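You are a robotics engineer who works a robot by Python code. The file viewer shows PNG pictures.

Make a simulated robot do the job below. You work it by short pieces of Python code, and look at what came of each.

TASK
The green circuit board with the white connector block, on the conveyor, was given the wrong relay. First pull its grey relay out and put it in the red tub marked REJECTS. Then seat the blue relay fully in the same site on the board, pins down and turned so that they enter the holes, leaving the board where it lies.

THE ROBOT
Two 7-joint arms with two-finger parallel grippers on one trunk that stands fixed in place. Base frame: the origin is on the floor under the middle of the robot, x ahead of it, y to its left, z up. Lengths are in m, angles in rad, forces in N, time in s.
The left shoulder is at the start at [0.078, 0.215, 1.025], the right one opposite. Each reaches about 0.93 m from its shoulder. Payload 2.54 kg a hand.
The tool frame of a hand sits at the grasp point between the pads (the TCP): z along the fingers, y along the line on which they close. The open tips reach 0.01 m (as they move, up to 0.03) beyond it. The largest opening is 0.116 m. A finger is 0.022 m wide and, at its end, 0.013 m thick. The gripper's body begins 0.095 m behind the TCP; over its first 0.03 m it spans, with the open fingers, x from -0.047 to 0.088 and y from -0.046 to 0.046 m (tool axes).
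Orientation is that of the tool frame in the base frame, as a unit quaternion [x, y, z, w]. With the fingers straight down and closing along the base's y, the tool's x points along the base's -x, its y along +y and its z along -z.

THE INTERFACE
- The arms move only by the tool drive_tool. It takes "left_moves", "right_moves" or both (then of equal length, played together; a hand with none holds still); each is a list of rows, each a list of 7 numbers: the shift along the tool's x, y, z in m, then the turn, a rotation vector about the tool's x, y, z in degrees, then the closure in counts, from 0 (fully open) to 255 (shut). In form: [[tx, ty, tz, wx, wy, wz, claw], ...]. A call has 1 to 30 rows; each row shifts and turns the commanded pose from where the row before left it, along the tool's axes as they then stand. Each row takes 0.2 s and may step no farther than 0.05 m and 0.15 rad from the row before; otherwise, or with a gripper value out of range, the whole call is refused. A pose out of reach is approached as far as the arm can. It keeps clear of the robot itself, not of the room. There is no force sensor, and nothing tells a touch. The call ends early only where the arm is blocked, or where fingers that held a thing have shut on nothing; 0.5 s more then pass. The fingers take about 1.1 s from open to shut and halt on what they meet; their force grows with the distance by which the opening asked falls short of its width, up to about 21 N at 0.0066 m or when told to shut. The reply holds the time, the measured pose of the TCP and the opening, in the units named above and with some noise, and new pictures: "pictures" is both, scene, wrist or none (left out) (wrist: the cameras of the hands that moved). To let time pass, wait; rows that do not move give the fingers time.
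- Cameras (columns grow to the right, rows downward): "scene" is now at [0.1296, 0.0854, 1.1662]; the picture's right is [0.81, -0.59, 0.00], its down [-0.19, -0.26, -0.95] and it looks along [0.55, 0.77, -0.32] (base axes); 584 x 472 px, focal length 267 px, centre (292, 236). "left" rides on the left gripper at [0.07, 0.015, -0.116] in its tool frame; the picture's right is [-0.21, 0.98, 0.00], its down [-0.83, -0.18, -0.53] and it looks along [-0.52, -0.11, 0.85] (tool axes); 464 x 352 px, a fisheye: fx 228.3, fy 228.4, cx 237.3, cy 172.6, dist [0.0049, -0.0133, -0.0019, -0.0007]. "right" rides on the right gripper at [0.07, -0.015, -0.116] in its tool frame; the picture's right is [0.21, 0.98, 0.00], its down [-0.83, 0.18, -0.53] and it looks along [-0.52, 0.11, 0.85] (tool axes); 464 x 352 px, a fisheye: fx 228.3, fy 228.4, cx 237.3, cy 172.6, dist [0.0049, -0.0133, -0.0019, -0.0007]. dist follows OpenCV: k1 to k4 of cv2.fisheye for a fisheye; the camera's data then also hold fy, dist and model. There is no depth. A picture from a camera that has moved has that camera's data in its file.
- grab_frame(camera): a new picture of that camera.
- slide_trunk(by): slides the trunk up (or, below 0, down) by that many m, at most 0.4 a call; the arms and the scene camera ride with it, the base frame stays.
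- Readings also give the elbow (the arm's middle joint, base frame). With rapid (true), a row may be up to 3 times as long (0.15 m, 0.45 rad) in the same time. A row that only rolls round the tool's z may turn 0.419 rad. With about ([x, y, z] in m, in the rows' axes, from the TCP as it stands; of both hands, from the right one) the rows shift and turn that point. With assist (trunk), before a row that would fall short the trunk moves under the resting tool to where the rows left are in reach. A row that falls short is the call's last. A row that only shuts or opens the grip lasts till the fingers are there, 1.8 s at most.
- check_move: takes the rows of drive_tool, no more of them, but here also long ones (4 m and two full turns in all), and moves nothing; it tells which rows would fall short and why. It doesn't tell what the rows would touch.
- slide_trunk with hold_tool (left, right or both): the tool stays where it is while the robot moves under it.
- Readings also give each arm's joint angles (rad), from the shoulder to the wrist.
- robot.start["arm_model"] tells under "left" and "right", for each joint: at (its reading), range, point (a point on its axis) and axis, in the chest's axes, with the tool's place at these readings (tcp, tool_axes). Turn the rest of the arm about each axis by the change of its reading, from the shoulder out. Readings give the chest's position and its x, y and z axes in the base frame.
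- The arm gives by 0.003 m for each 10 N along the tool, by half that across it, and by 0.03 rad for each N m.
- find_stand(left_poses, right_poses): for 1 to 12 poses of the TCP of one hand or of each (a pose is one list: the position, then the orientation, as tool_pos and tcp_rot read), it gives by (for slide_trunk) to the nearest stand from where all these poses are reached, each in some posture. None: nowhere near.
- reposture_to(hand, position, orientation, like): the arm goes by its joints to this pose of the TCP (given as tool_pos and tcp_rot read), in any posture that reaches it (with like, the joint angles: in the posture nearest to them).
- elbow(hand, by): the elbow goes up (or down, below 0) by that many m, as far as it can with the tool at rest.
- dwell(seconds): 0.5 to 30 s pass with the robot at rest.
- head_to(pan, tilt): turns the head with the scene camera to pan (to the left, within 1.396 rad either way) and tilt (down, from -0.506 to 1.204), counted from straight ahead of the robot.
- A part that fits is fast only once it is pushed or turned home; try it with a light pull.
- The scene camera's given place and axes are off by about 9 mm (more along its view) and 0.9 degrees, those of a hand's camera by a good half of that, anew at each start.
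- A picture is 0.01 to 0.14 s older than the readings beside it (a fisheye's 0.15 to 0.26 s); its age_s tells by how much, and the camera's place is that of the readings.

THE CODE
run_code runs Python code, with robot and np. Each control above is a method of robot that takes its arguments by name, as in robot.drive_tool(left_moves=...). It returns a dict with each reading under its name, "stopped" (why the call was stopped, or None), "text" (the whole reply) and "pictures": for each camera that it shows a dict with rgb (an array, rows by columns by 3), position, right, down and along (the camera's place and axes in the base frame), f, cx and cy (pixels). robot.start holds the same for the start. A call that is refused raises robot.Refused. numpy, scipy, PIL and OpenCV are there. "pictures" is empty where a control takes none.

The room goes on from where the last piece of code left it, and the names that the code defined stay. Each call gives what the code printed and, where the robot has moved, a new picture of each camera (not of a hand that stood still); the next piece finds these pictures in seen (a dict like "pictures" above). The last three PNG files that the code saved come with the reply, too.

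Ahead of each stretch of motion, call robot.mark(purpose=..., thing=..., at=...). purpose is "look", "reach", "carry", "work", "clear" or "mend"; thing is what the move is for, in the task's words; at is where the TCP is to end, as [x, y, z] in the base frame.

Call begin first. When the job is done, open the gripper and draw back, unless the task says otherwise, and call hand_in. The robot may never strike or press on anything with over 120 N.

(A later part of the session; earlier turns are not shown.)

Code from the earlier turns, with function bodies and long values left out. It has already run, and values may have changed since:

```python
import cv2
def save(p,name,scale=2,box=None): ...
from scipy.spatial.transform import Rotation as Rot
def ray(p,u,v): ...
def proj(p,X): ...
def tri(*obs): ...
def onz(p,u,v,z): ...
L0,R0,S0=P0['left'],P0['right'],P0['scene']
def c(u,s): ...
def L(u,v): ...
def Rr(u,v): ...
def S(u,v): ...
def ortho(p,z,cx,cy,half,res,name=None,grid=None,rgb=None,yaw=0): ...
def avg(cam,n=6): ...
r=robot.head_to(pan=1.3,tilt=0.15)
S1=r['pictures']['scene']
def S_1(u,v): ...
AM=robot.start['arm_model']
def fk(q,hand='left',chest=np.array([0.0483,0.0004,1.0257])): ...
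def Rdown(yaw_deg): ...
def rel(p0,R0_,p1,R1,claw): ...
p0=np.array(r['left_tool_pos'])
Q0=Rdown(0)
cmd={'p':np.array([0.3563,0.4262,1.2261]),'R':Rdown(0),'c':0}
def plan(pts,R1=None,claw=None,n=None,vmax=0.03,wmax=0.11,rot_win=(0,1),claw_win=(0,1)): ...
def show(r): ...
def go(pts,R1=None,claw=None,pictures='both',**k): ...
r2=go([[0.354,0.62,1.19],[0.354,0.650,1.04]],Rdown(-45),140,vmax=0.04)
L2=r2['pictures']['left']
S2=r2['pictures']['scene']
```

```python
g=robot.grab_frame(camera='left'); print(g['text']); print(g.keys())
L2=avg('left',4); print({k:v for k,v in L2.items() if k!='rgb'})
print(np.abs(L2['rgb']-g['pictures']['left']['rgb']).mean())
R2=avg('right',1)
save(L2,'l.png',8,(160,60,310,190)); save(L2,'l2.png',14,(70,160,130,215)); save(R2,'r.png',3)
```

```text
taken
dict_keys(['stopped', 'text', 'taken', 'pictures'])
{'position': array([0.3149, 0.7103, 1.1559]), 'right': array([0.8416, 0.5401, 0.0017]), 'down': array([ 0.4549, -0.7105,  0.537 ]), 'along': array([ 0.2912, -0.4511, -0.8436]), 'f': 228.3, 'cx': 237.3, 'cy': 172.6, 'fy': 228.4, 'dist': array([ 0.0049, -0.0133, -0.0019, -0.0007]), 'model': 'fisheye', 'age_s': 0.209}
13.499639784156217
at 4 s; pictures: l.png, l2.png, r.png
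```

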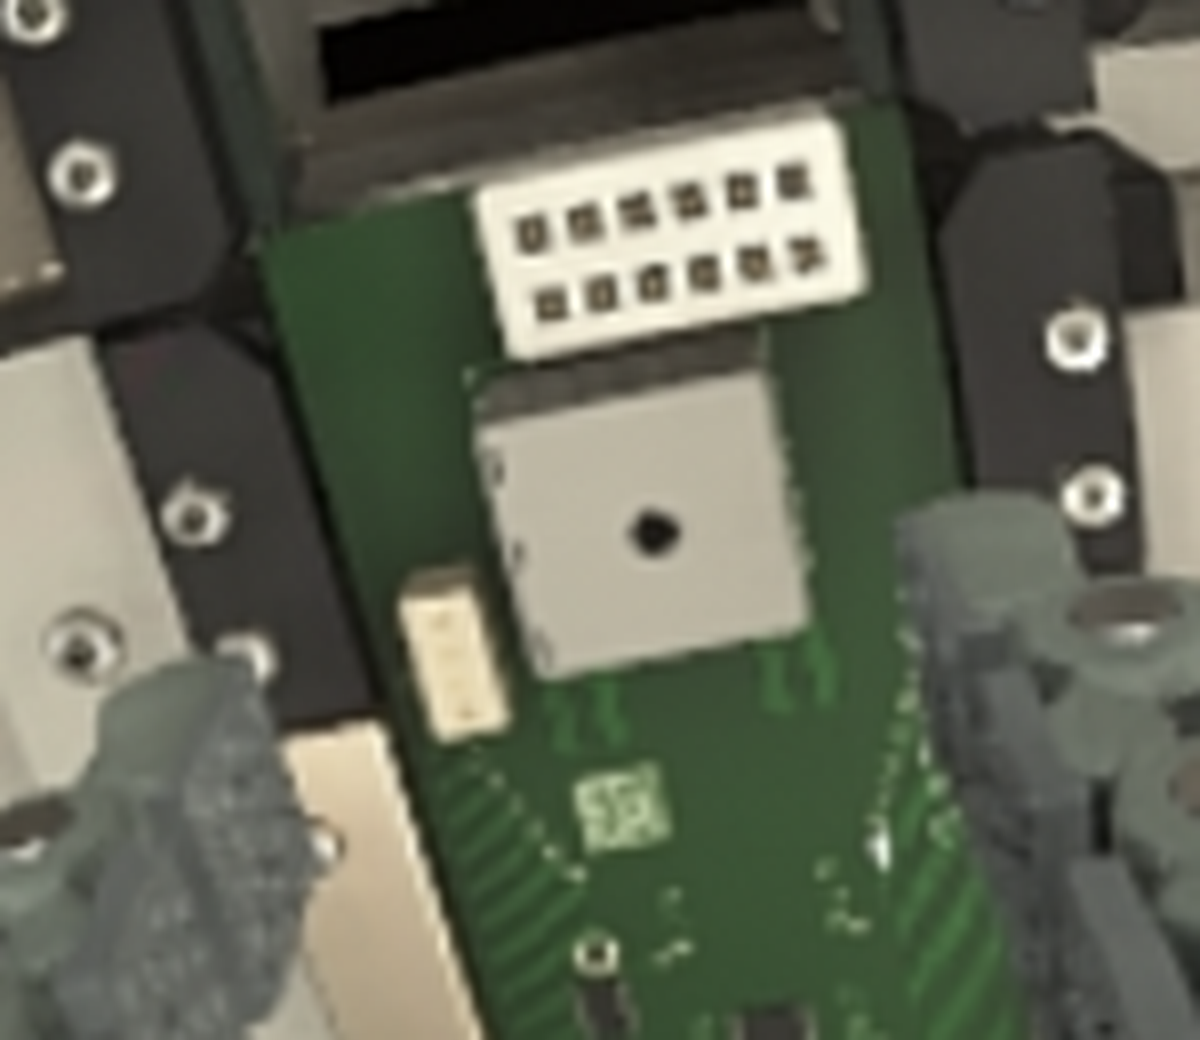

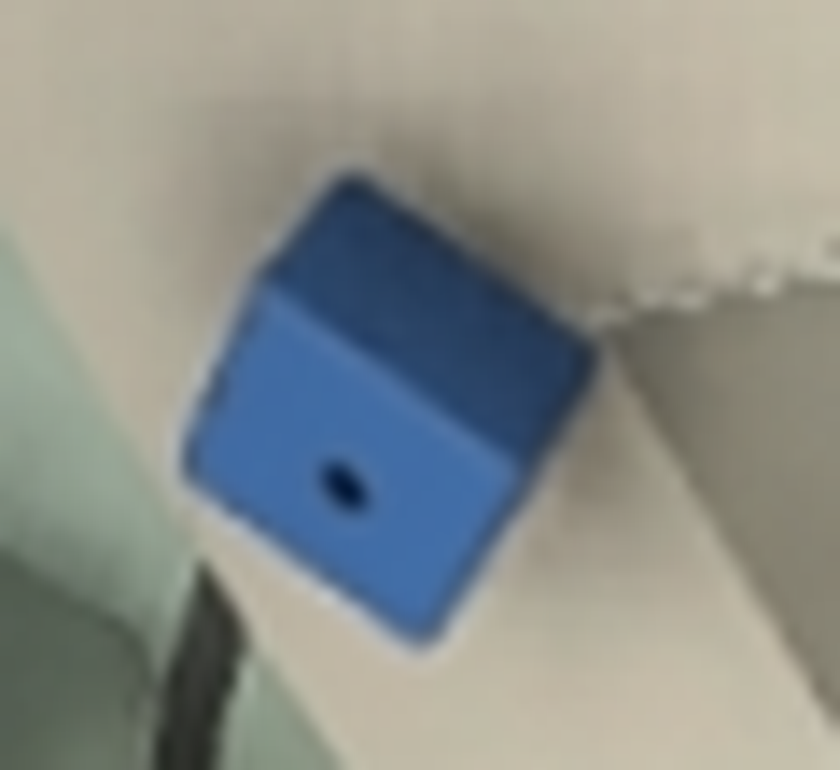

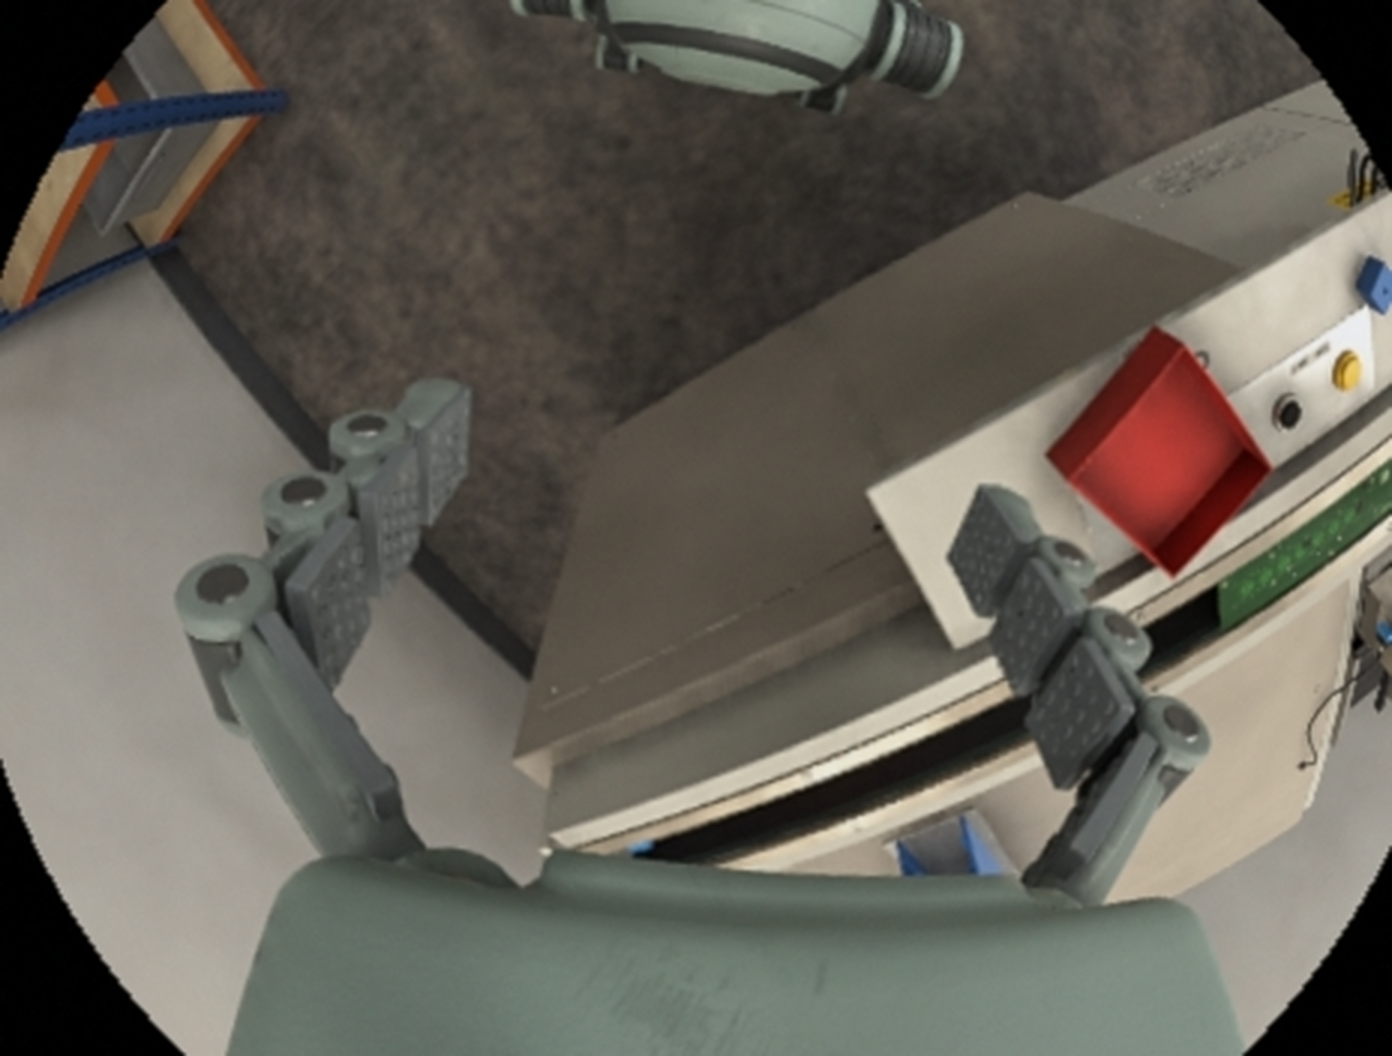

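```python
print(r2['pictures']['left']['position'],g['pictures']['left']['position'],seen['left']['position'])
def gray(p): return np.asarray(p['rgb'],float)@np.array([0.3,0.59,0.11])
def blob(p,u,v,s=1.2,dark=True,rad=2.0):
    G=gray(p); k=8; x0,y0=int(round(u))-10,int(round(v))-10
    G=np.pad(G,20,mode='edge')[y0+20:y0+41,x0+20:x0+41]
    G=cv2.resize(G,None,fx=k,fy=k,interpolation=cv2.INTER_CUBIC)
    D=cv2.GaussianBlur(G,(0,0),s*k*0.7)-cv2.GaussianBlur(G,(0,0),s*k*1.4)
    if dark: D=-D
    yy,xx=np.mgrid[:D.shape[0],:D.shape[1]]; U=(xx+0.5)/k-0.5+x0; V=(yy+0.5)/k-0.5+y0
    D[np.hypot(U-u,V-v)>rad]=-1e9
    i=np.unravel_index(D.argmax(),D.shape); return float(U[i]),float(V[i])
F0={'grey':(1085,203),'blue':(755,46),'n1':(1026,131),'n0':(983,125),'nb1':(1063,80),'nb2':(1080,60),'f1':(1133,241),'f2':(1116,263),'fb1':(1168,194),'fb2':(1183,173),'nw':(1047,41),'fw':(1135,269)}
F2={'grey':(725,379),'blue':(283,584),'n1':(553,373),'n0':(510,424),'nb1':(511,245),'nb2':(492,184),'f1':(883,307),'f2':(889,366),'fb1':(864,167),'fb2':(852,102),'nw':(441,211),'fw':(941,330)}
obs={}
for k in F0:
    a=blob(L0,c(F0[k][0],3),c(F0[k][1],3),0.8,True,1.2); b=blob(L2,c(F2[k][0],3),c(F2[k][1],3),2 if k=='grey' else 1.2,True,1.5)
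    obs[k]={'L0':a,'L2':b}
    print(k,np.round(a,1),np.round(b,1),tri((L0,*a),(L2,*b)))
def A8(u,v): return (L0,310+c(u,8),20+c(v,8))
def B8(u,v): return (L2,160+c(u,8),60+c(v,8))
print('qr',tri(A8(223,473),B8(623,808)))
print('cream',tri(A8(267,347),B8(455,665)))
print('conn',tri(A8(492,305),B8(670,240)))
print('board corner',tri(A8(354,145),B8(262,240)))
```

```text
[0.3149 0.7103 1.1559] [0.3149 0.7103 1.1559] [0.3149 0.7103 1.1559]
grey [361.3  67.2] [241.4 126.2] (array([0.3556, 0.6505, 0.9624]), [0.0024, 0.0024])
blue [251.3  14.7] [ 94.1 194.3] (array([0.244 , 0.4733, 0.9542]), [0.0012, 0.0012])
n1 [340.9  43.4] [183.7 124.6] (array([0.3108, 0.619 , 0.9506]), [0.0015, 0.0015])
n0 [327.4  41.7] [169.3 141.9] (array([0.3062, 0.5939, 0.9496]), [0.0015, 0.0015])
nb1 [354.1  26.7] [169.7  81.6] (array([0.2799, 0.6501, 0.9506]), [0.001, 0.001])
nb2 [359.9  19.1] [163.6  61.1] (array([0.2655, 0.6646, 0.951 ]), [0.0012, 0.0012])
f1 [378.2  80.7] [294.1 102.1] (array([0.3856, 0.6944, 0.9513]), [0.0022, 0.0022])
f2 [372.7  87.9] [296.2 121.6] (array([0.399 , 0.6804, 0.9522]), [0.0022, 0.0022])
fb1 [389.8  65.2] [287.8  55.6] (array([0.3558, 0.7263, 0.9487]), [0.002, 0.002])
fb2 [394.9  58.1] [283.8  33.8] (array([0.3415, 0.7408, 0.9484]), [0.0021, 0.0021])
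nw [349.6  13.1] [146.1  70.3] (array([0.2534, 0.6477, 0.9461]), [0.0006, 0.0006])
fw [377.3  90.3] [314.1 110.1] (array([0.4093, 0.6989, 0.9419]), [0.0038, 0.0038])
qr (array([0.3777, 0.609 , 0.9421]), [0.0027, 0.0027])
cream (array([0.3472, 0.619 , 0.9505]), [0.0021, 0.0021])
conn (array([0.3399, 0.6783, 0.9537]), [0.0023, 0.0023])
board corner (array([0.3012, 0.6513, 0.9415]), [0.0014, 0.0014])
at 4 s; pictures: none, as the robot has not moved
```

```python
for p in (R0,R2): print([p[k] for k in ('position','right','down','along')])
for p in (S1,S2): print([p[k] for k in ('position','right','down','along')])
def camM(p): 
    M=np.array([p['right'],p['down'],p['along']]).T
    return Rot.from_matrix(M).as_matrix()
for rr,p in ((robot.start,L0),(r2,L2)):
    Rt=Rot.from_quat(rr['left_tcp_rot']).as_matrix()
    print(Rt.T@(p['position']-np.array(rr['left_tool_pos']))); print((Rt.T@camM(p)).T.round(4))
    t,Rf,_=fk(rr['left_joint angles'],chest=np.array(rr['chest position'])); print('fk',t,Rf.T@(p['position']-t))
print(r2['text'])
```

```text
[array([0.3367, 0.0033, 1.2745]), array([-0.215 ,  0.9766,  0.001 ]), array([0.8254, 0.1811, 0.5346]), array([ 0.522 ,  0.1158, -0.8451])]
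[array([0.3367, 0.0032, 1.2745]), array([-0.215 ,  0.9766,  0.0011]), array([0.8254, 0.181 , 0.5347]), array([ 0.522 ,  0.1159, -0.845 ])]
[array([0.0963, 0.1015, 1.1846]), array([ 0.9633, -0.2683,  0.    ]), array([-0.0408, -0.1464, -0.9884]), array([ 0.2652,  0.9521, -0.1519])]
[array([0.0962, 0.1014, 1.1845]), array([ 0.9634, -0.2682,  0.    ]), array([-0.0407, -0.1462, -0.9884]), array([ 0.2651,  0.9522, -0.1518])]
[ 0.0693      0.01532937 -0.11466957]
[[-0.2131  0.977   0.002 ]
 [-0.8254 -0.1789 -0.5354]
 [-0.5227 -0.1158  0.8446]]
fk [0.35733716 0.42550133 1.22618977] [ 0.07033964  0.01558882 -0.11469886]
[ 0.0706925   0.01733822 -0.11620382]
[[-0.2171  0.9762 -0.0022]
 [-0.8247 -0.1846 -0.5346]
 [-0.5223 -0.1142  0.8451]]
fk [0.35350095 0.64841354 1.04051099] [ 0.07088042  0.01659863 -0.11547749]
time: 4.1
left_tool_pos: [0.353, 0.6479, 1.0399]
left_tcp_rot: [0.381, 0.925, -0.001, 0.001]
left_grip_width: 0.0536
left_joint angles: [2.473, 0.23, 1.749, 1.314, 0.62, 1.489, 0.942]
left_elbow: [0.2887, 0.3148, 1.2859]
right_tool_pos: [0.407, 0.0176, 1.1579]
right_tcp_rot: [0.0, 1.0, 0.001, 0.001]
right_grip_width: 0.1162
right_joint angles: [2.276, 0.255, -1.379, 1.44, -0.89, 1.963, -1.747]
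right_elbow: [0.3371, -0.2851, 1.2496]
left joints allow a turn about the tool's z of: [4.363, -2.269]
trunk travel left (down, up): [-0.262, 0.027]
chest position: [0.0483, 0.0003, 1.0256]
chest axes: [[1.0, 0.0, 0.0], [0.0, 1.0, 0.0001], [0.0, -0.0001, 1.0]]
head pan, tilt: [1.299, 0.152]
at 4 s; pictures: none, as the robot has not moved
```

```python
from scipy.optimize import least_squares
nr=np.array([-0.215,0.9766,0]);na=np.array([-0.5223,-0.115,0.845]);nr/=np.linalg.norm(nr);na-=nr*(na@nr);na/=np.linalg.norm(na)
MN=np.array([nr,np.cross(na,nr),na]).T; TN=np.array([0.070,0.0154,-0.116])
def toolof(p):
    Rt=camM(p)@MN.T; return np.array(p['position'])-Rt@TN,Rt
def corr(p,d=None,tool=None):
    d=DC if d is None else d
    t,Rt=toolof(p) if tool is None else tool
    M=Rt@Rot.from_rotvec(d[3:6]).as_matrix()@MN
    q=dict(p); q['position']=t+Rt@(TN+d[:3]); q['right'],q['down'],q['along']=M.T
    return q
def intool(p,d=None): return corr(p,d,(np.zeros(3),np.eye(3)))
views={'L0':L0,'L2':L2}
del obs['fw']
obs['qr']={'L0':A8(223,473)[1:],'L2':B8(623,808)[1:]}
obs['cream']={'L0':A8(267,347)[1:],'L2':B8(455,665)[1:]}
obs['bc']={'L0':A8(354,145)[1:],'L2':B8(262,240)[1:]}
obs['tubA']={'L0':L(699,335)[1:],'L2':(c(558,3),c(771,3))}
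obs['tubB']={'L0':L(676,511)[1:],'L2':(c(683,3),c(868,3))}
obs['dot']={'L0':blob(L0,c(1250,3),c(505,3),0.8),'L2':None}; del obs['dot']
save(L0,'a.png',5,(40,110,464,290)); save(L2,'b.png',5,(100,110,370,260))
print(toolof(L0)[0],toolof(L2)[0])
for k in obs: print(k,tri(*[(views[v],*obs[k][v]) for v in obs[k]]))
```

```text
[0.35696014 0.42601945 1.22482051] [0.35394543 0.64984202 1.04008356]
grey (array([0.3556, 0.6505, 0.9624]), [0.0024, 0.0024])
blue (array([0.244 , 0.4733, 0.9542]), [0.0012, 0.0012])
n1 (array([0.3108, 0.619 , 0.9506]), [0.0015, 0.0015])
n0 (array([0.3062, 0.5939, 0.9496]), [0.0015, 0.0015])
nb1 (array([0.2799, 0.6501, 0.9506]), [0.001, 0.001])
nb2 (array([0.2655, 0.6646, 0.951 ]), [0.0012, 0.0012])
f1 (array([0.3856, 0.6944, 0.9513]), [0.0022, 0.0022])
f2 (array([0.399 , 0.6804, 0.9522]), [0.0022, 0.0022])
fb1 (array([0.3558, 0.7263, 0.9487]), [0.002, 0.002])
fb2 (array([0.3415, 0.7408, 0.9484]), [0.0021, 0.0021])
nw (array([0.2534, 0.6477, 0.9461]), [0.0006, 0.0006])
qr (array([0.3777, 0.609 , 0.9421]), [0.0027, 0.0027])
cream (array([0.3472, 0.619 , 0.9505]), [0.0021, 0.0021])
bc (array([0.3012, 0.6513, 0.9415]), [0.0014, 0.0014])
tubA (array([0.4081, 0.4064, 0.9321]), [0.001, 0.001])
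tubB (array([0.5186, 0.3636, 0.9415]), [0.0034, 0.0034])
at 4 s; pictures: b.png
```

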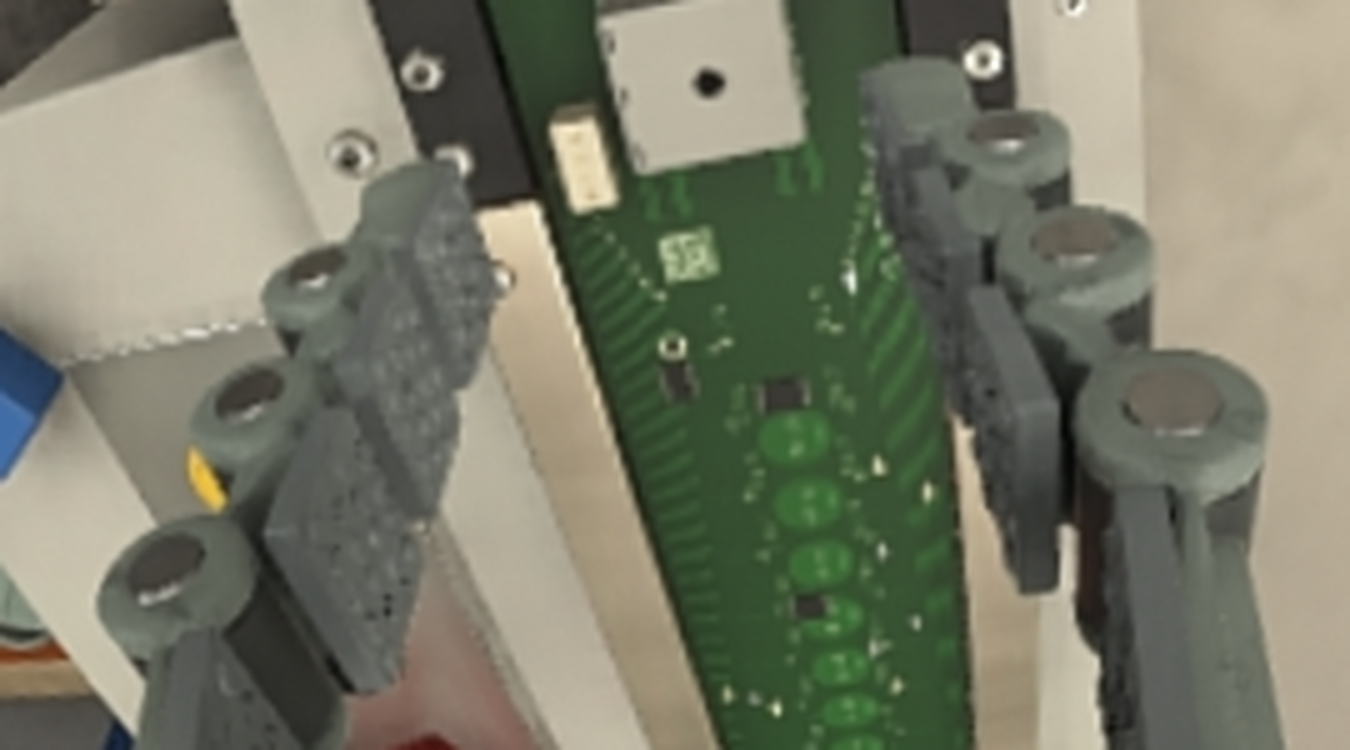

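```python
del obs['tubA'],obs['tubB']
def b5(u,v): return (100+c(u,5),110+c(v,5))
def c3(u,v): return (c(u,3),c(v,3))
pairs=[(c3(326,578),c3(1104,425)),(c3(266,662),c3(1184,502)),(c3(204,770),c3(1282,608)),
       (b5(318,268),b5(1004,131)),(b5(248,393),b5(1074,238)),(b5(164,567),b5(1172,402))]
def res_f(d):
    q=intool(L0,d); out=[]
    for a,b in pairs:
        P=[]
        for uv in (a,b):
            o,dd=ray(q,*uv); P.append(o+dd*(0.012-o[0])/dd[0])
        out+= [(P[0][1]+P[1][1])/0.0005,(P[0][2]-P[1][2])/0.0008]
    return out
def bundle(verbose=True,posesig=(0.0005,0.0015)):
    names=[k for k in obs if len(obs[k])>=2]; vs=list(views)
    X0=np.array([tri(*[(views[v],*obs[k][v]) for v in obs[k]])[0] for k in names])
    T0={v:toolof(views[v]) for v in vs}
    def cams(x):
        out={}
        for i,v in enumerate(vs):
            e=x[6+6*i:12+6*i]; t,Rt=T0[v]
            out[v]=corr(views[v],x[:6],(t+e[:3],Rot.from_rotvec(e[3:]).as_matrix()@Rt))
        return out
    nv=6+6*len(vs)
    def f(x,only=False):
        C=cams(x); X=x[nv:].reshape(-1,3); out=[]
        for v in vs:
            idx=[i for i,k in enumerate(names) if v in obs[k]]
            out+=list(((proj(C[v],X[idx])-np.array([obs[names[i]][v] for i in idx]))/0.35).ravel())
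        if only: return np.array(out)*0.35
        out+=res_f(x[:6]); out+=list(x[:3]/0.003)+list(x[3:6]/0.006)
        e=x[6:nv].reshape(-1,6); out+=list((e[:,:3]/posesig[0]).ravel())+list((e[:,3:]/posesig[1]).ravel())
        zs=np.array([X[names.index(k),2] for k in ('n1','f1','f2') if k in names]); out+=list((zs-zs.mean())/0.0003)
        zs=np.array([X[names.index(k),2] for k in ('nb1','nb2','fb1','fb2') if k in names]); out+=list((zs-zs.mean())/0.0003)
        return np.array(out)
    s=least_squares(f,np.r_[np.zeros(nv),X0.ravel()],x_scale=0.001,loss='soft_l1',f_scale=2)
    X=dict(zip(names,s.x[nv:].reshape(-1,3)))
    if verbose:
        print('mount',s.x[:3].round(4),np.degrees(s.x[3:6]).round(2),'rms',f(s.x,True).std()); print((s.x[6:nv].reshape(-1,6)*1000).round(1))
        for k in X: print(k,X[k].round(4))
    return s.x[:6],cams(s.x),X
DC,C,XW=bundle(); print(np.round(res_f(DC),1))
q=intool(L0)
def onx(q,uv,x):
    o,dd=ray(q,*uv); return (o+dd*(x-o[0])/dd[0]).round(4)
def ony(q,uv,y):
    o,dd=ray(q,*uv); return (o+dd*(y-o[1])/dd[1]).round(4)
for a,b in pairs: print(onx(q,a,0.012),onx(q,b,0.012))
print('tips L2',onx(q,b5(455,165),0.011),onx(q,b5(862,77),0.011),ony(q,b5(455,165),-0.0268),ony(q,b5(497,280),-0.0268))
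print('tips L0',onx(q,c3(420,495),0.011),onx(q,c3(986,380),0.011),ony(q,c3(420,495),-0.058),ony(q,c3(461,573),-0.058),ony(q,c3(986,380),0.058),ony(q,c3(987,475),0.058))
ortho(C['L2'],XW['grey'][2],*XW['grey'][:2],0.05,0.0001,'o.png',yaw=np.radians(-45))
```

```text
mount [-0.0075  0.     -0.    ] [-0.1  -0.19  0.16] rms 0.1263620595964611
[[ 0.1  0.1  0.1  0.4 -0.1 -0.3]
 [-0.1 -0.1 -0.1 -0.   0.   0.1]]
grey [0.3621 0.6471 0.9699]
blue [0.2524 0.4741 0.9594]
n1 [0.3182 0.6169 0.959 ]
n0 [0.3137 0.5922 0.9568]
nb1 [0.2883 0.647  0.9595]
nb2 [0.2746 0.6609 0.9595]
f1 [0.3912 0.6895 0.9591]
f2 [0.4046 0.6758 0.9591]
fb1 [0.3617 0.7198 0.9595]
fb2 [0.3481 0.7335 0.9595]
nw [0.2626 0.6448 0.9549]
qr [0.3839 0.6065 0.9493]
cream [0.3538 0.6164 0.9579]
bc [0.309  0.648  0.9504]
[ 1.1 -1.3 -1.2  0.5  0.2  0.2 -0.   0.6 -0.4  0.4  0.2  0.4]
[ 0.012  -0.066  -0.0303] [ 0.012   0.0666 -0.0292]
[ 0.012  -0.0675 -0.052 ] [ 0.012   0.0669 -0.0524]
[ 0.012  -0.0673 -0.0744] [ 0.012   0.0675 -0.0746]
[ 0.012  -0.0373 -0.0109] [ 0.012   0.0373 -0.0114]
[ 0.012 -0.038 -0.034] [ 0.012   0.0378 -0.0343]
[ 0.012  -0.0381 -0.0573] [ 0.012   0.0382 -0.0576]
tips L2 [ 0.011  -0.0255  0.0117] [0.011  0.0257 0.0125] [ 0.0094 -0.0268  0.0157] [-0.0087 -0.0268  0.0164]
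tips L0 [ 0.011  -0.0566 -0.0034] [ 0.011   0.0556 -0.0036] [ 0.01   -0.058  -0.0012] [-0.0113 -0.058  -0.0002] [0.0079 0.058  0.0032] [-0.0144  0.058   0.0043]
at 4 s; pictures: o.png
```

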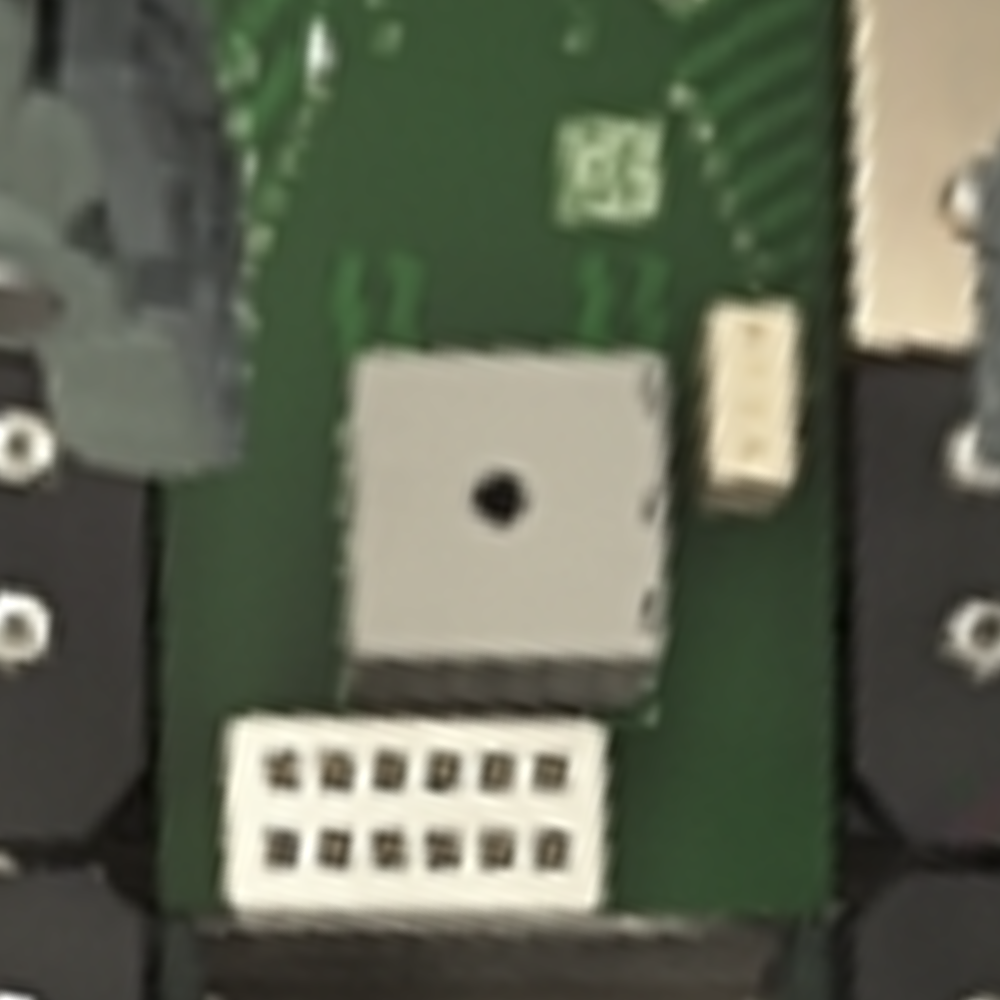

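```python
robot.mark(purpose="reach",thing="the grey relay",at=[0.361,0.6468,0.979])
r3=go([[0.361,0.6468,1.02],[0.361,0.6468,0.995]],Rdown(-45),155,vmax=0.02,pictures='wrist')
L3=avg('left',3); print(toolof(L3)[0])
save(L3,'l.png',6,(140,70,330,230))
```

```text
t 5.3 stopped None pos [0.3602, 0.645, 0.9944] cmd [0.361  0.6468 0.995 ] rot err deg [-0.04 -0.11  0.23] w 0.0465
  q [2.433, 0.229, 1.803, 1.4, 0.651, 1.382, 0.929] elbow [0.3002, 0.312, 1.2777] chest [0.0483, 0.0004, 1.0252]
[0.3601518  0.64630807 0.99414722]
at 5 s; pictures: scene, left, l.png
```

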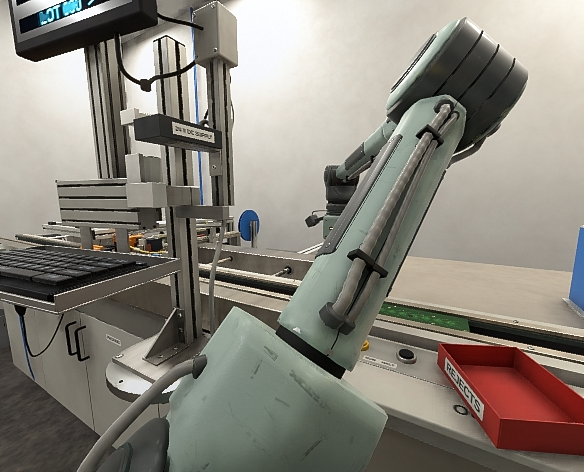

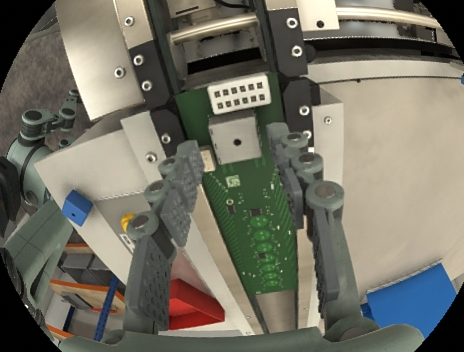

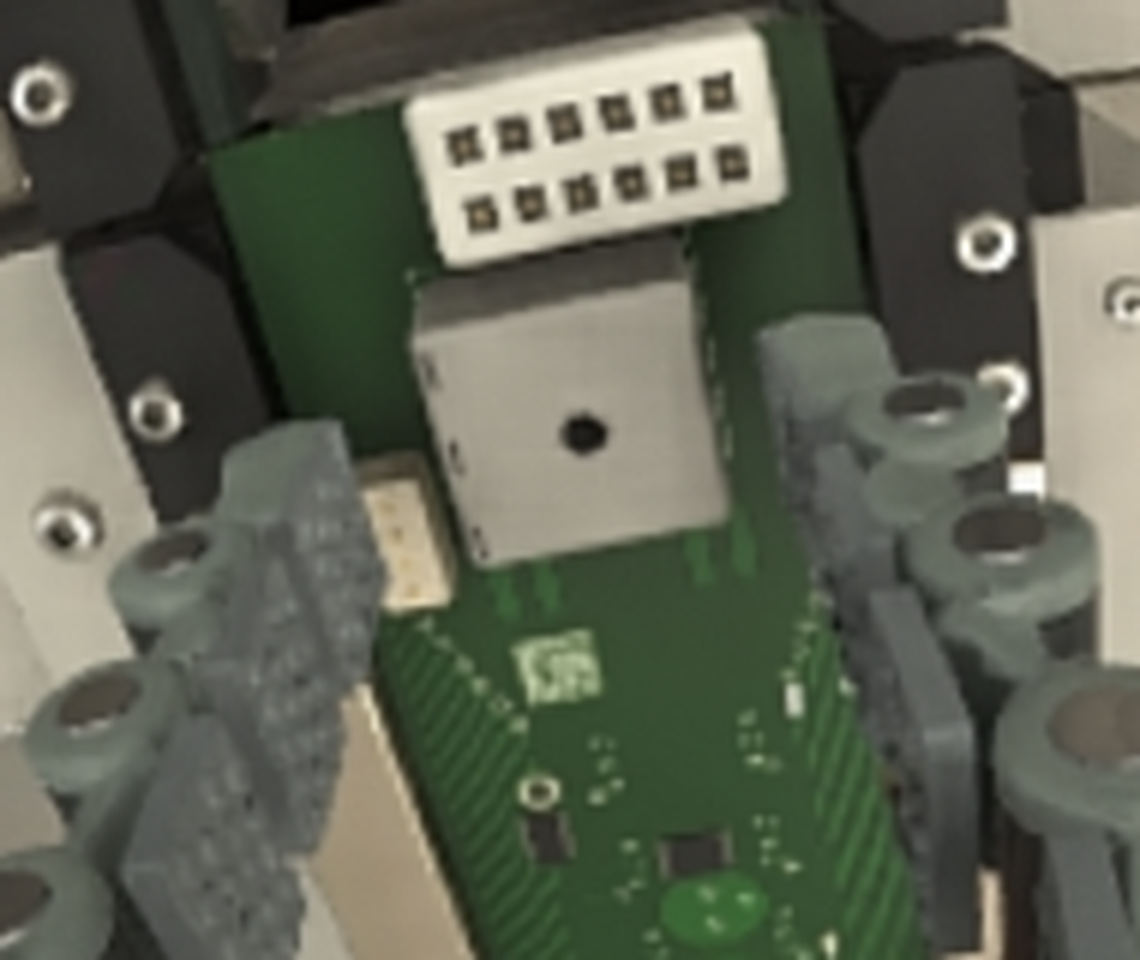

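```python
def addview(name,p,keys,sizes={},rad=3.0):
    q=corr(p); views[name]=p
    for k in keys:
        u,v=proj(q,XW[k])[0]; dist=np.linalg.norm(XW[k]-q['position'])
        s=sizes.get(k,0.0011)*228/dist
        b=blob(p,u,v,max(0.8,s),True,rad); obs[k][name]=b; print(k,np.round([u,v],1),np.round(b,1))
addview('L3',L3,['grey','blue','n1','n0','nb1','nb2','f1','fb1','fb2','nw'],{'grey':0.0018,'blue':0.0013})
def C6(u,v): return (140+c(u,6),70+c(v,6))
obs['qr']['L3']=C6(558,668); obs['bc']['L3']=C6(208,153)
obs['ring']={'L2':blob(L2,*B8(597,953)[1:],0.8),'L3':blob(L3,*C6(538,791),0.9)}
obs['c1']={'L2':blob(L2,*B8(550,303)[1:],1.6),'L3':blob(L3,*C6(482,215),2)}
obs['c6']={'L2':blob(L2,*B8(808,255)[1:],1.6),'L3':blob(L3,*C6(733,162),2)}
obs['g1']={'L2':B8(480,427)[1:],'L3':C6(413,335),'L0':A8(400,283)[1:]}
obs['g2']={'L2':B8(767,365)[1:],'L3':C6(692,278)}
obs['g3']={'L2':B8(810,627)[1:],'L3':C6(728,519),'L0':A8(414,473)[1:]}
obs['g4']={'L2':B8(538,682)[1:],'L3':C6(478,568),'L0':A8(323,381)[1:]}
obs['creamc']={'L2':B8(511,726)[1:],'L3':C6(452,599),'L0':A8(263,393)[1:]}
DC,C,XW=bundle()
q=intool(L0)
print('tips',ony(q,C6(338,420),-0.02325),ony(q,C6(388,575),-0.02325),onx(q,C6(338,420),0.0095),onx(q,C6(760,335),0.0095))
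ortho(C['L3'],XW['grey'][2],*XW['grey'][:2],0.05,0.0001,'o.png',yaw=np.radians(-45))
```

```text
grey [237.6 141.8] [237.1 141.8]
blue [ 72.9 214.3] [ 72.9 214.4]
n1 [165.9 138.9] [165.1 139.1]
n0 [150.1 159.3] [149.7 159.2]
nb1 [146.7  85.3] [145.8  85.7]
nb2 [138.6  59.3] [137.7  59.8]
f1 [305.  110.5] [303.9 110.3]
fb1 [298.   50.7] [296.6  50.8]
fb2 [292.9  22.4] [291.7  22.4]
nw [119.   71.9] [118.1  72.2]
mount [-0.0074  0.0001  0.    ] [-0.09 -0.18  0.16] rms 0.13782036170543682
[[ 0.1  0.1  0.2  0.4  0.  -0.1]
 [-0.3 -0.3 -0.3 -0.1  0.4  0.6]
 [ 0.2  0.2  0.1  0.1 -0.4 -0.8]]
grey [0.3619 0.6471 0.9698]
blue [0.2523 0.4741 0.9593]
n1 [0.3178 0.6168 0.959 ]
n0 [0.3134 0.5923 0.9566]
nb1 [0.288  0.647  0.9596]
nb2 [0.2743 0.6608 0.9597]
f1 [0.3908 0.6895 0.9591]
f2 [0.4041 0.6758 0.9591]
fb1 [0.3612 0.7196 0.9596]
fb2 [0.3476 0.7333 0.9596]
nw [0.2622 0.6448 0.9551]
qr [0.3835 0.6064 0.9495]
cream [0.3535 0.6164 0.9579]
bc [0.3085 0.6479 0.951 ]
ring [0.3925 0.5862 0.9507]
c1 [0.3398 0.6605 0.9605]
c6 [0.3586 0.6814 0.9667]
g1 [0.3398 0.6466 0.9679]
g2 [0.3589 0.6715 0.9808]
g3 [0.3827 0.6464 0.9683]
g4 [0.3609 0.6246 0.9683]
creamc [0.363  0.6137 0.9591]
tips [ 0.0101 -0.0232  0.0175] [-0.0093 -0.0232  0.0166] [ 0.0095 -0.0237  0.0189] [0.0095 0.0225 0.0179]
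at 5 s; pictures: o.png
```

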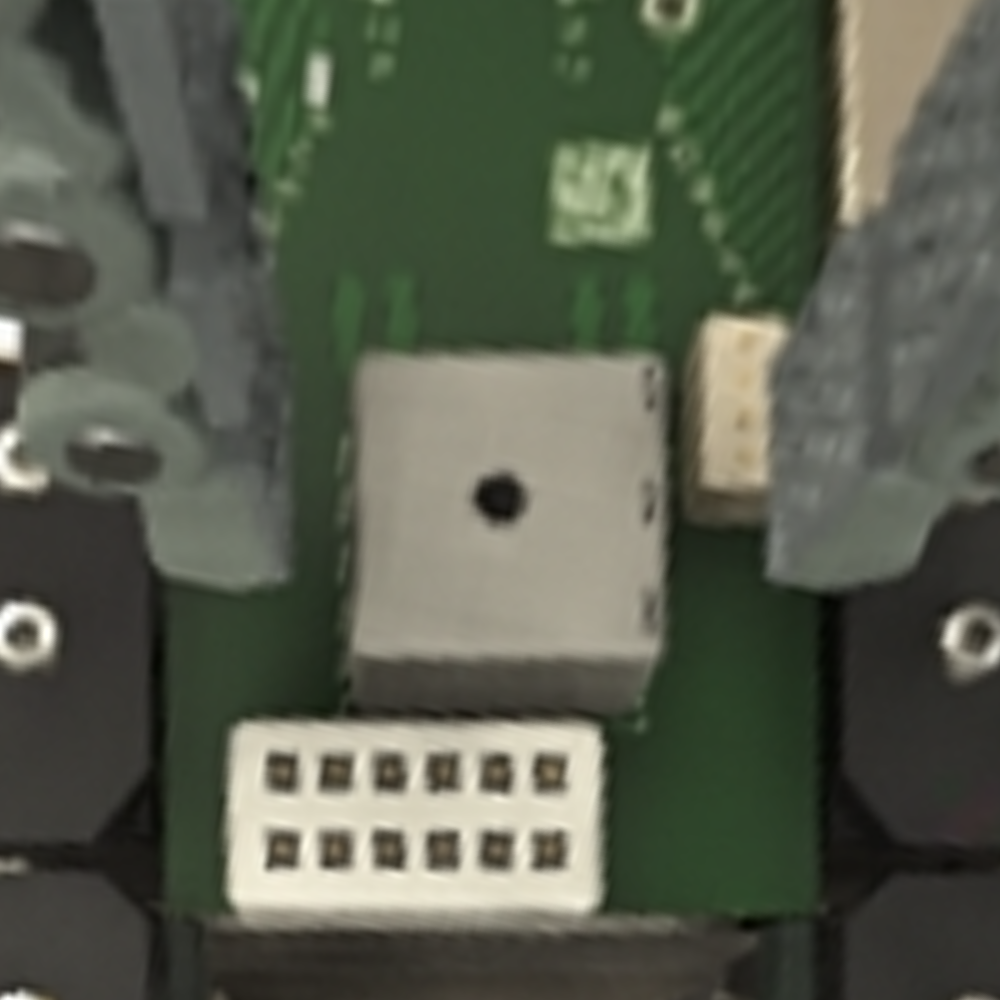

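```python
del obs['g2'],obs['c1'],obs['c6']
rows,new=plan([[0.3618,0.6468,0.9797]],n=3)
rows.append([0,0,0,0,0,0,215]); new['c']=215
r4=robot.drive_tool(left_moves=rows); cmd.update(new); show(r4)
L4=avg('left',3); print(toolof(L4)[0])
save(L4,'l.png',6,(140,70,330,230))
```

```text
t 7.0 stopped None pos [0.3612, 0.6442, 0.9836] cmd [0.3618 0.6468 0.9797] rot err deg [-0.17  0.19 -0.03] w 0.031
  q [2.414, 0.236, 1.813, 1.407, 0.661, 1.368, 0.923] elbow [0.3055, 0.3172, 1.275] chest [0.0474, -0.0006, 1.0246]
[0.36184439 0.64659272 0.98537527]
at 7 s; pictures: scene, left, l.png
```

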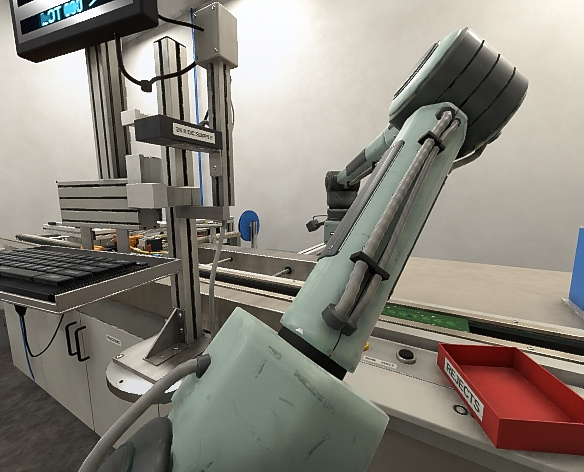

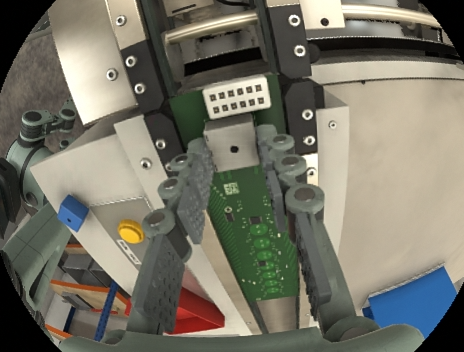

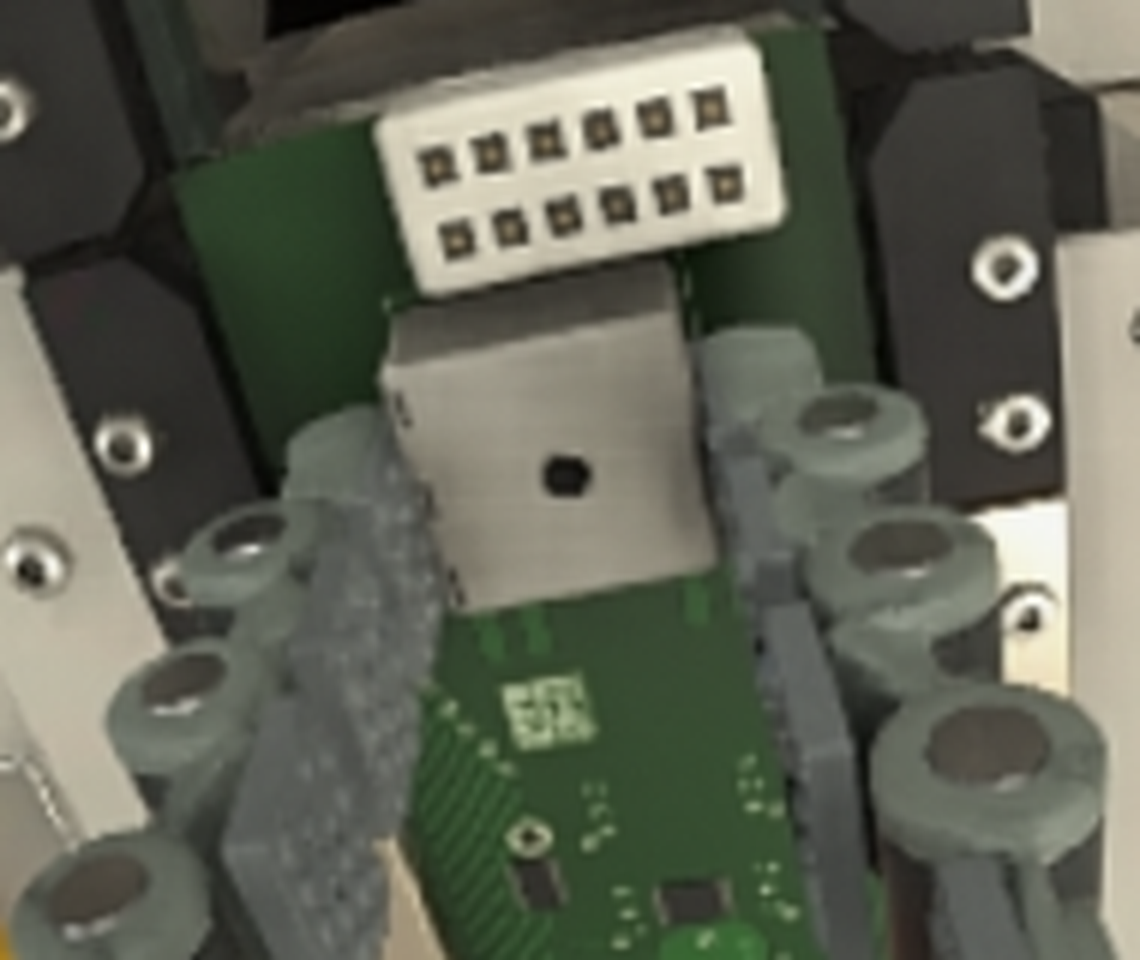

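```python
addview('L4',L4,['grey','blue','n1','n0','nb1','nb2','f1','f2','fb1','fb2','nw','ring'],{'grey':0.0018,'blue':0.0013,'ring':0.0007},rad=4)
obs['qr']['L4']=C6(548,711); obs['bc']['L4']=C6(175,177)
obs['g1']['L4']=C6(383,372);obs['g3']['L4']=C6(719,565);obs['g4']['L4']=C6(455,616)
DC,C,XW=bundle()
q=intool(L0)
print('tips',ony(q,C6(700,340),0.0155),onx(q,C6(700,340),0.0095),onx(q,C6(380,405),0.0095))
for a,b in [((250,530),(838,412)),((184,682),(900,548)),((98,888),(988,748))]: print(onx(q,C6(*a),0.012),onx(q,C6(*b),0.012))
save(S1,'s.png',8,(360,80,480,190))
q=corr(L0); t,Rt=np.array([0.3564, 0.4261, 1.226]),Rdown(0).as_matrix()
for z in (0,0.01): print(z,proj(S1,[t+Rt@np.array([x,y,z]) for y in (-0.058,0.058) for x in (-0.011,0.011)]).round(1).tolist())
```

```text
grey [235.1 146.6] [233.9 148.8]
blue [ 68.8 218.6] [ 68.7 220.1]
n1 [160.3 143.2] [159.9 144.7]
n0 [144.8 163.9] [144.2 164.8]
nb1 [139.6  87.5] [138.7  88.3]
nb2 [130.9  60.4] [129.8  61.1]
f1 [306.1 113.3] [307.2 114.4]
f2 [308.2 138.9] [309.3 140.4]
fb1 [298.6  50.1] [299.7  50.4]
fb2 [293.2  20. ] [294.3  19.8]
nw [111.3  73.6] [110.1  74.4]
ring [227.7 207.3] [227.7 209.1]
mount [-0.0084 -0.0002  0.    ] [-0.1  -0.16  0.15] rms 0.21982287931560662
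[[ 0.   0.2  0.1  0.5  0.1  0.2]
 [-0.3 -0.5  0.1  0.1 -0.   0.6]
 [ 0.3  0.1  0.7  0.6 -0.8 -0.9]
 [-0.   0.2 -1.4 -1.   0.9  0. ]]
grey [0.362  0.6463 0.9714]
blue [0.2533 0.4738 0.9602]
n1 [0.3185 0.6162 0.96  ]
n0 [0.314  0.5917 0.9575]
nb1 [0.2887 0.6462 0.9607]
nb2 [0.2751 0.66   0.9608]
f1 [0.3911 0.6886 0.9602]
f2 [0.4046 0.6751 0.9602]
fb1 [0.3617 0.7187 0.9608]
fb2 [0.3481 0.7323 0.9608]
nw [0.2631 0.644  0.9562]
qr [0.3838 0.6058 0.9508]
cream [0.3539 0.6158 0.9591]
bc [0.3092 0.647  0.9527]
ring [0.3929 0.5855 0.9516]
g1 [0.3401 0.6457 0.9698]
g3 [0.3827 0.6455 0.9699]
g4 [0.3611 0.6238 0.9699]
creamc [0.3634 0.6131 0.9603]
tips [ 0.0392  0.0155 -0.0587] [0.0095 0.0159 0.0172] [ 0.0095 -0.0187  0.018 ]
[ 0.012  -0.0263 -0.0111] [ 0.012   0.026  -0.0115]
[ 0.012  -0.0265 -0.0345] [ 0.012   0.0266 -0.0349]
[ 0.012  -0.027  -0.0568] [ 0.012   0.0272 -0.0576]
0 [[450.4, 160.0], [435.3, 159.3], [390.4, 169.0], [378.4, 168.6]]
0.01 [[449.6, 168.6], [434.6, 168.1], [390.0, 175.3], [378.1, 175.1]]
at 7 s; pictures: s.png
```

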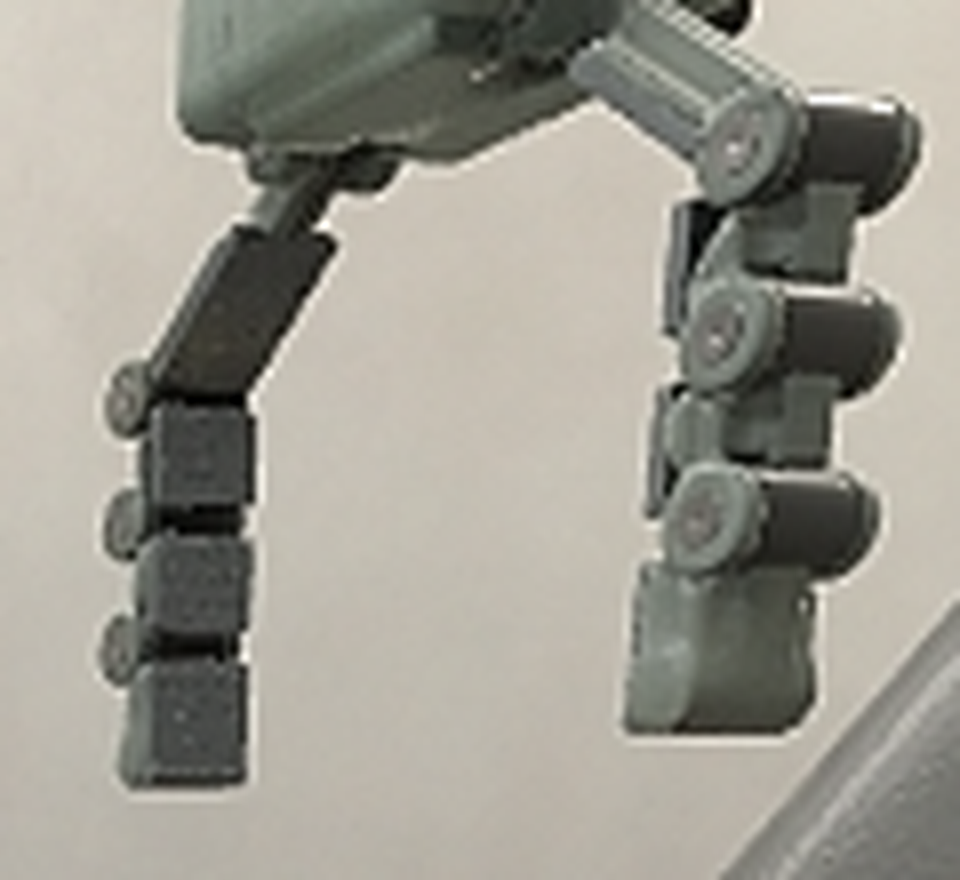

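```python
robot.mark(purpose="work",thing="pull the grey relay out of the board",at=[0.3612,0.645,1.0])
r5=go([[0.362,0.6465,1.0]],n=6,pictures='none')
L5=avg('left',3)
save(L5,'l.png',6,(140,70,330,230))
```

```text
t 8.6 stopped None pos [0.3637, 0.6463, 0.9998] cmd [0.362  0.6465 1.    ] rot err deg [0.   0.   0.08] w 0.031
  q [2.424, 0.229, 1.794, 1.379, 0.658, 1.401, 0.934] elbow [0.3041, 0.3143, 1.2759] chest [0.0478, -0.0, 1.0241]
at 9 s; pictures: scene, left, l.png
```

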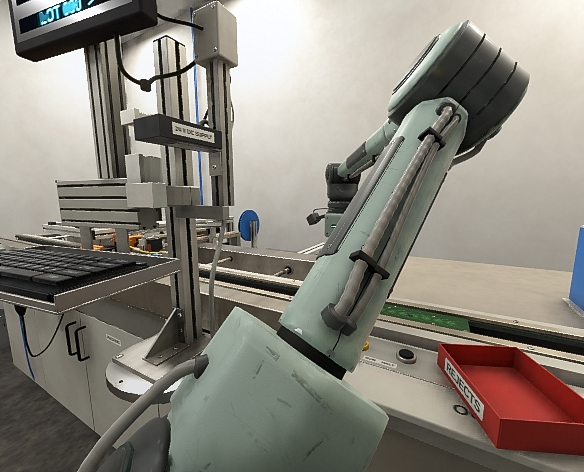

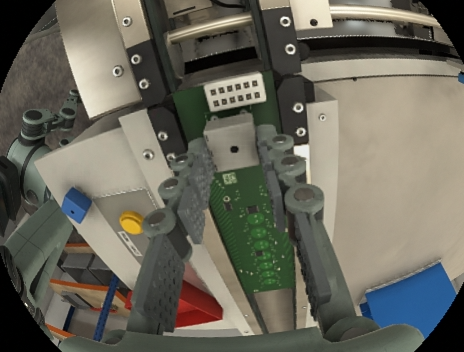

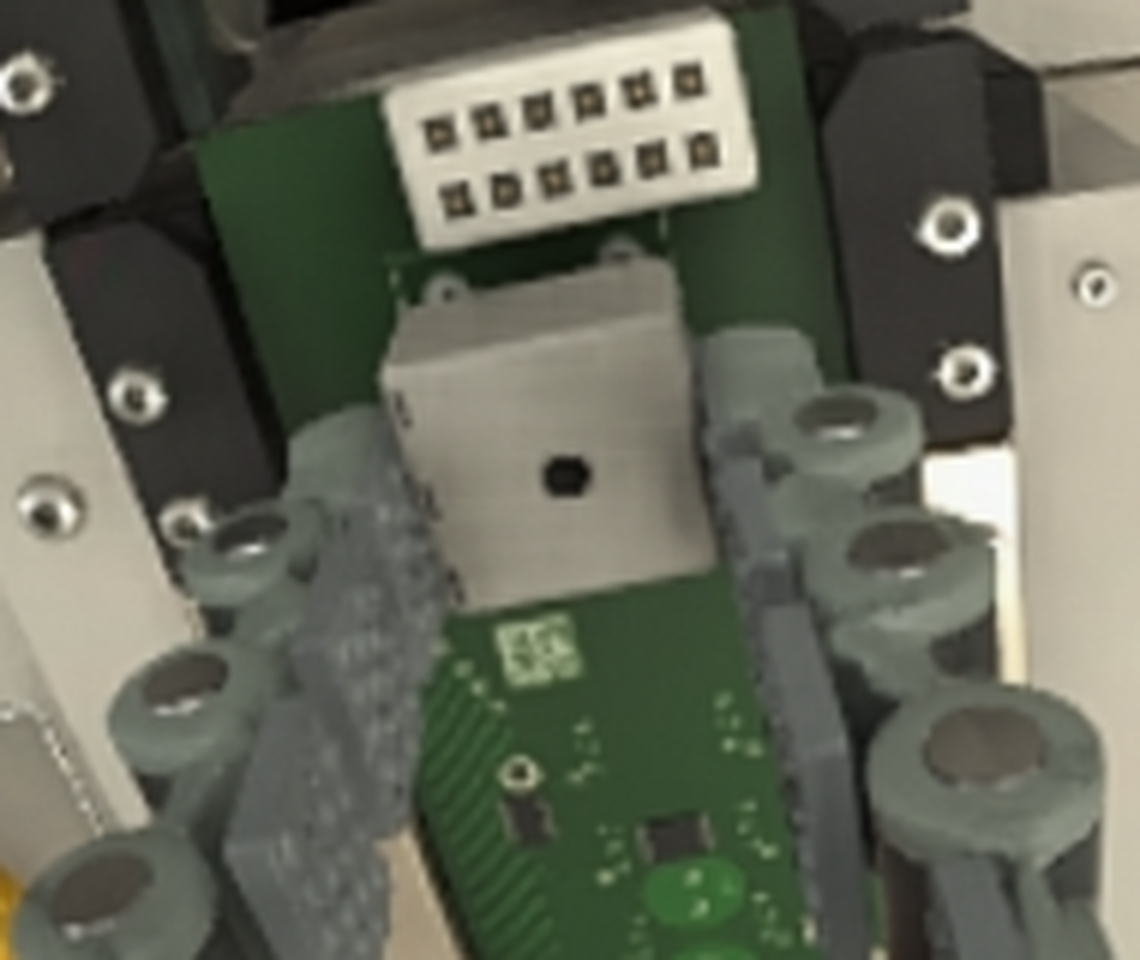

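```python
robot.mark(purpose="carry",thing="the grey relay to the red tub marked REJECTS",at=[0.44,0.32,0.98])
r6=go([[0.366,0.64,1.014],[0.389,0.602,1.018]],n=5,pictures='none')
L6=avg('left',4)
save(L6,'l.png',10,(215,10,335,120))
```

```text
t 10.0 stopped None pos [0.3914, 0.6014, 1.0168] cmd [0.389 0.602 1.018] rot err deg [0.04 0.11 0.08] w 0.031
  q [2.429, 0.106, 1.822, 1.436, 0.667, 1.431, 0.998] elbow [0.3088, 0.2713, 1.2834] chest [0.0479, 0.0001, 1.0244]
at 10 s; pictures: scene, left, l.png
```

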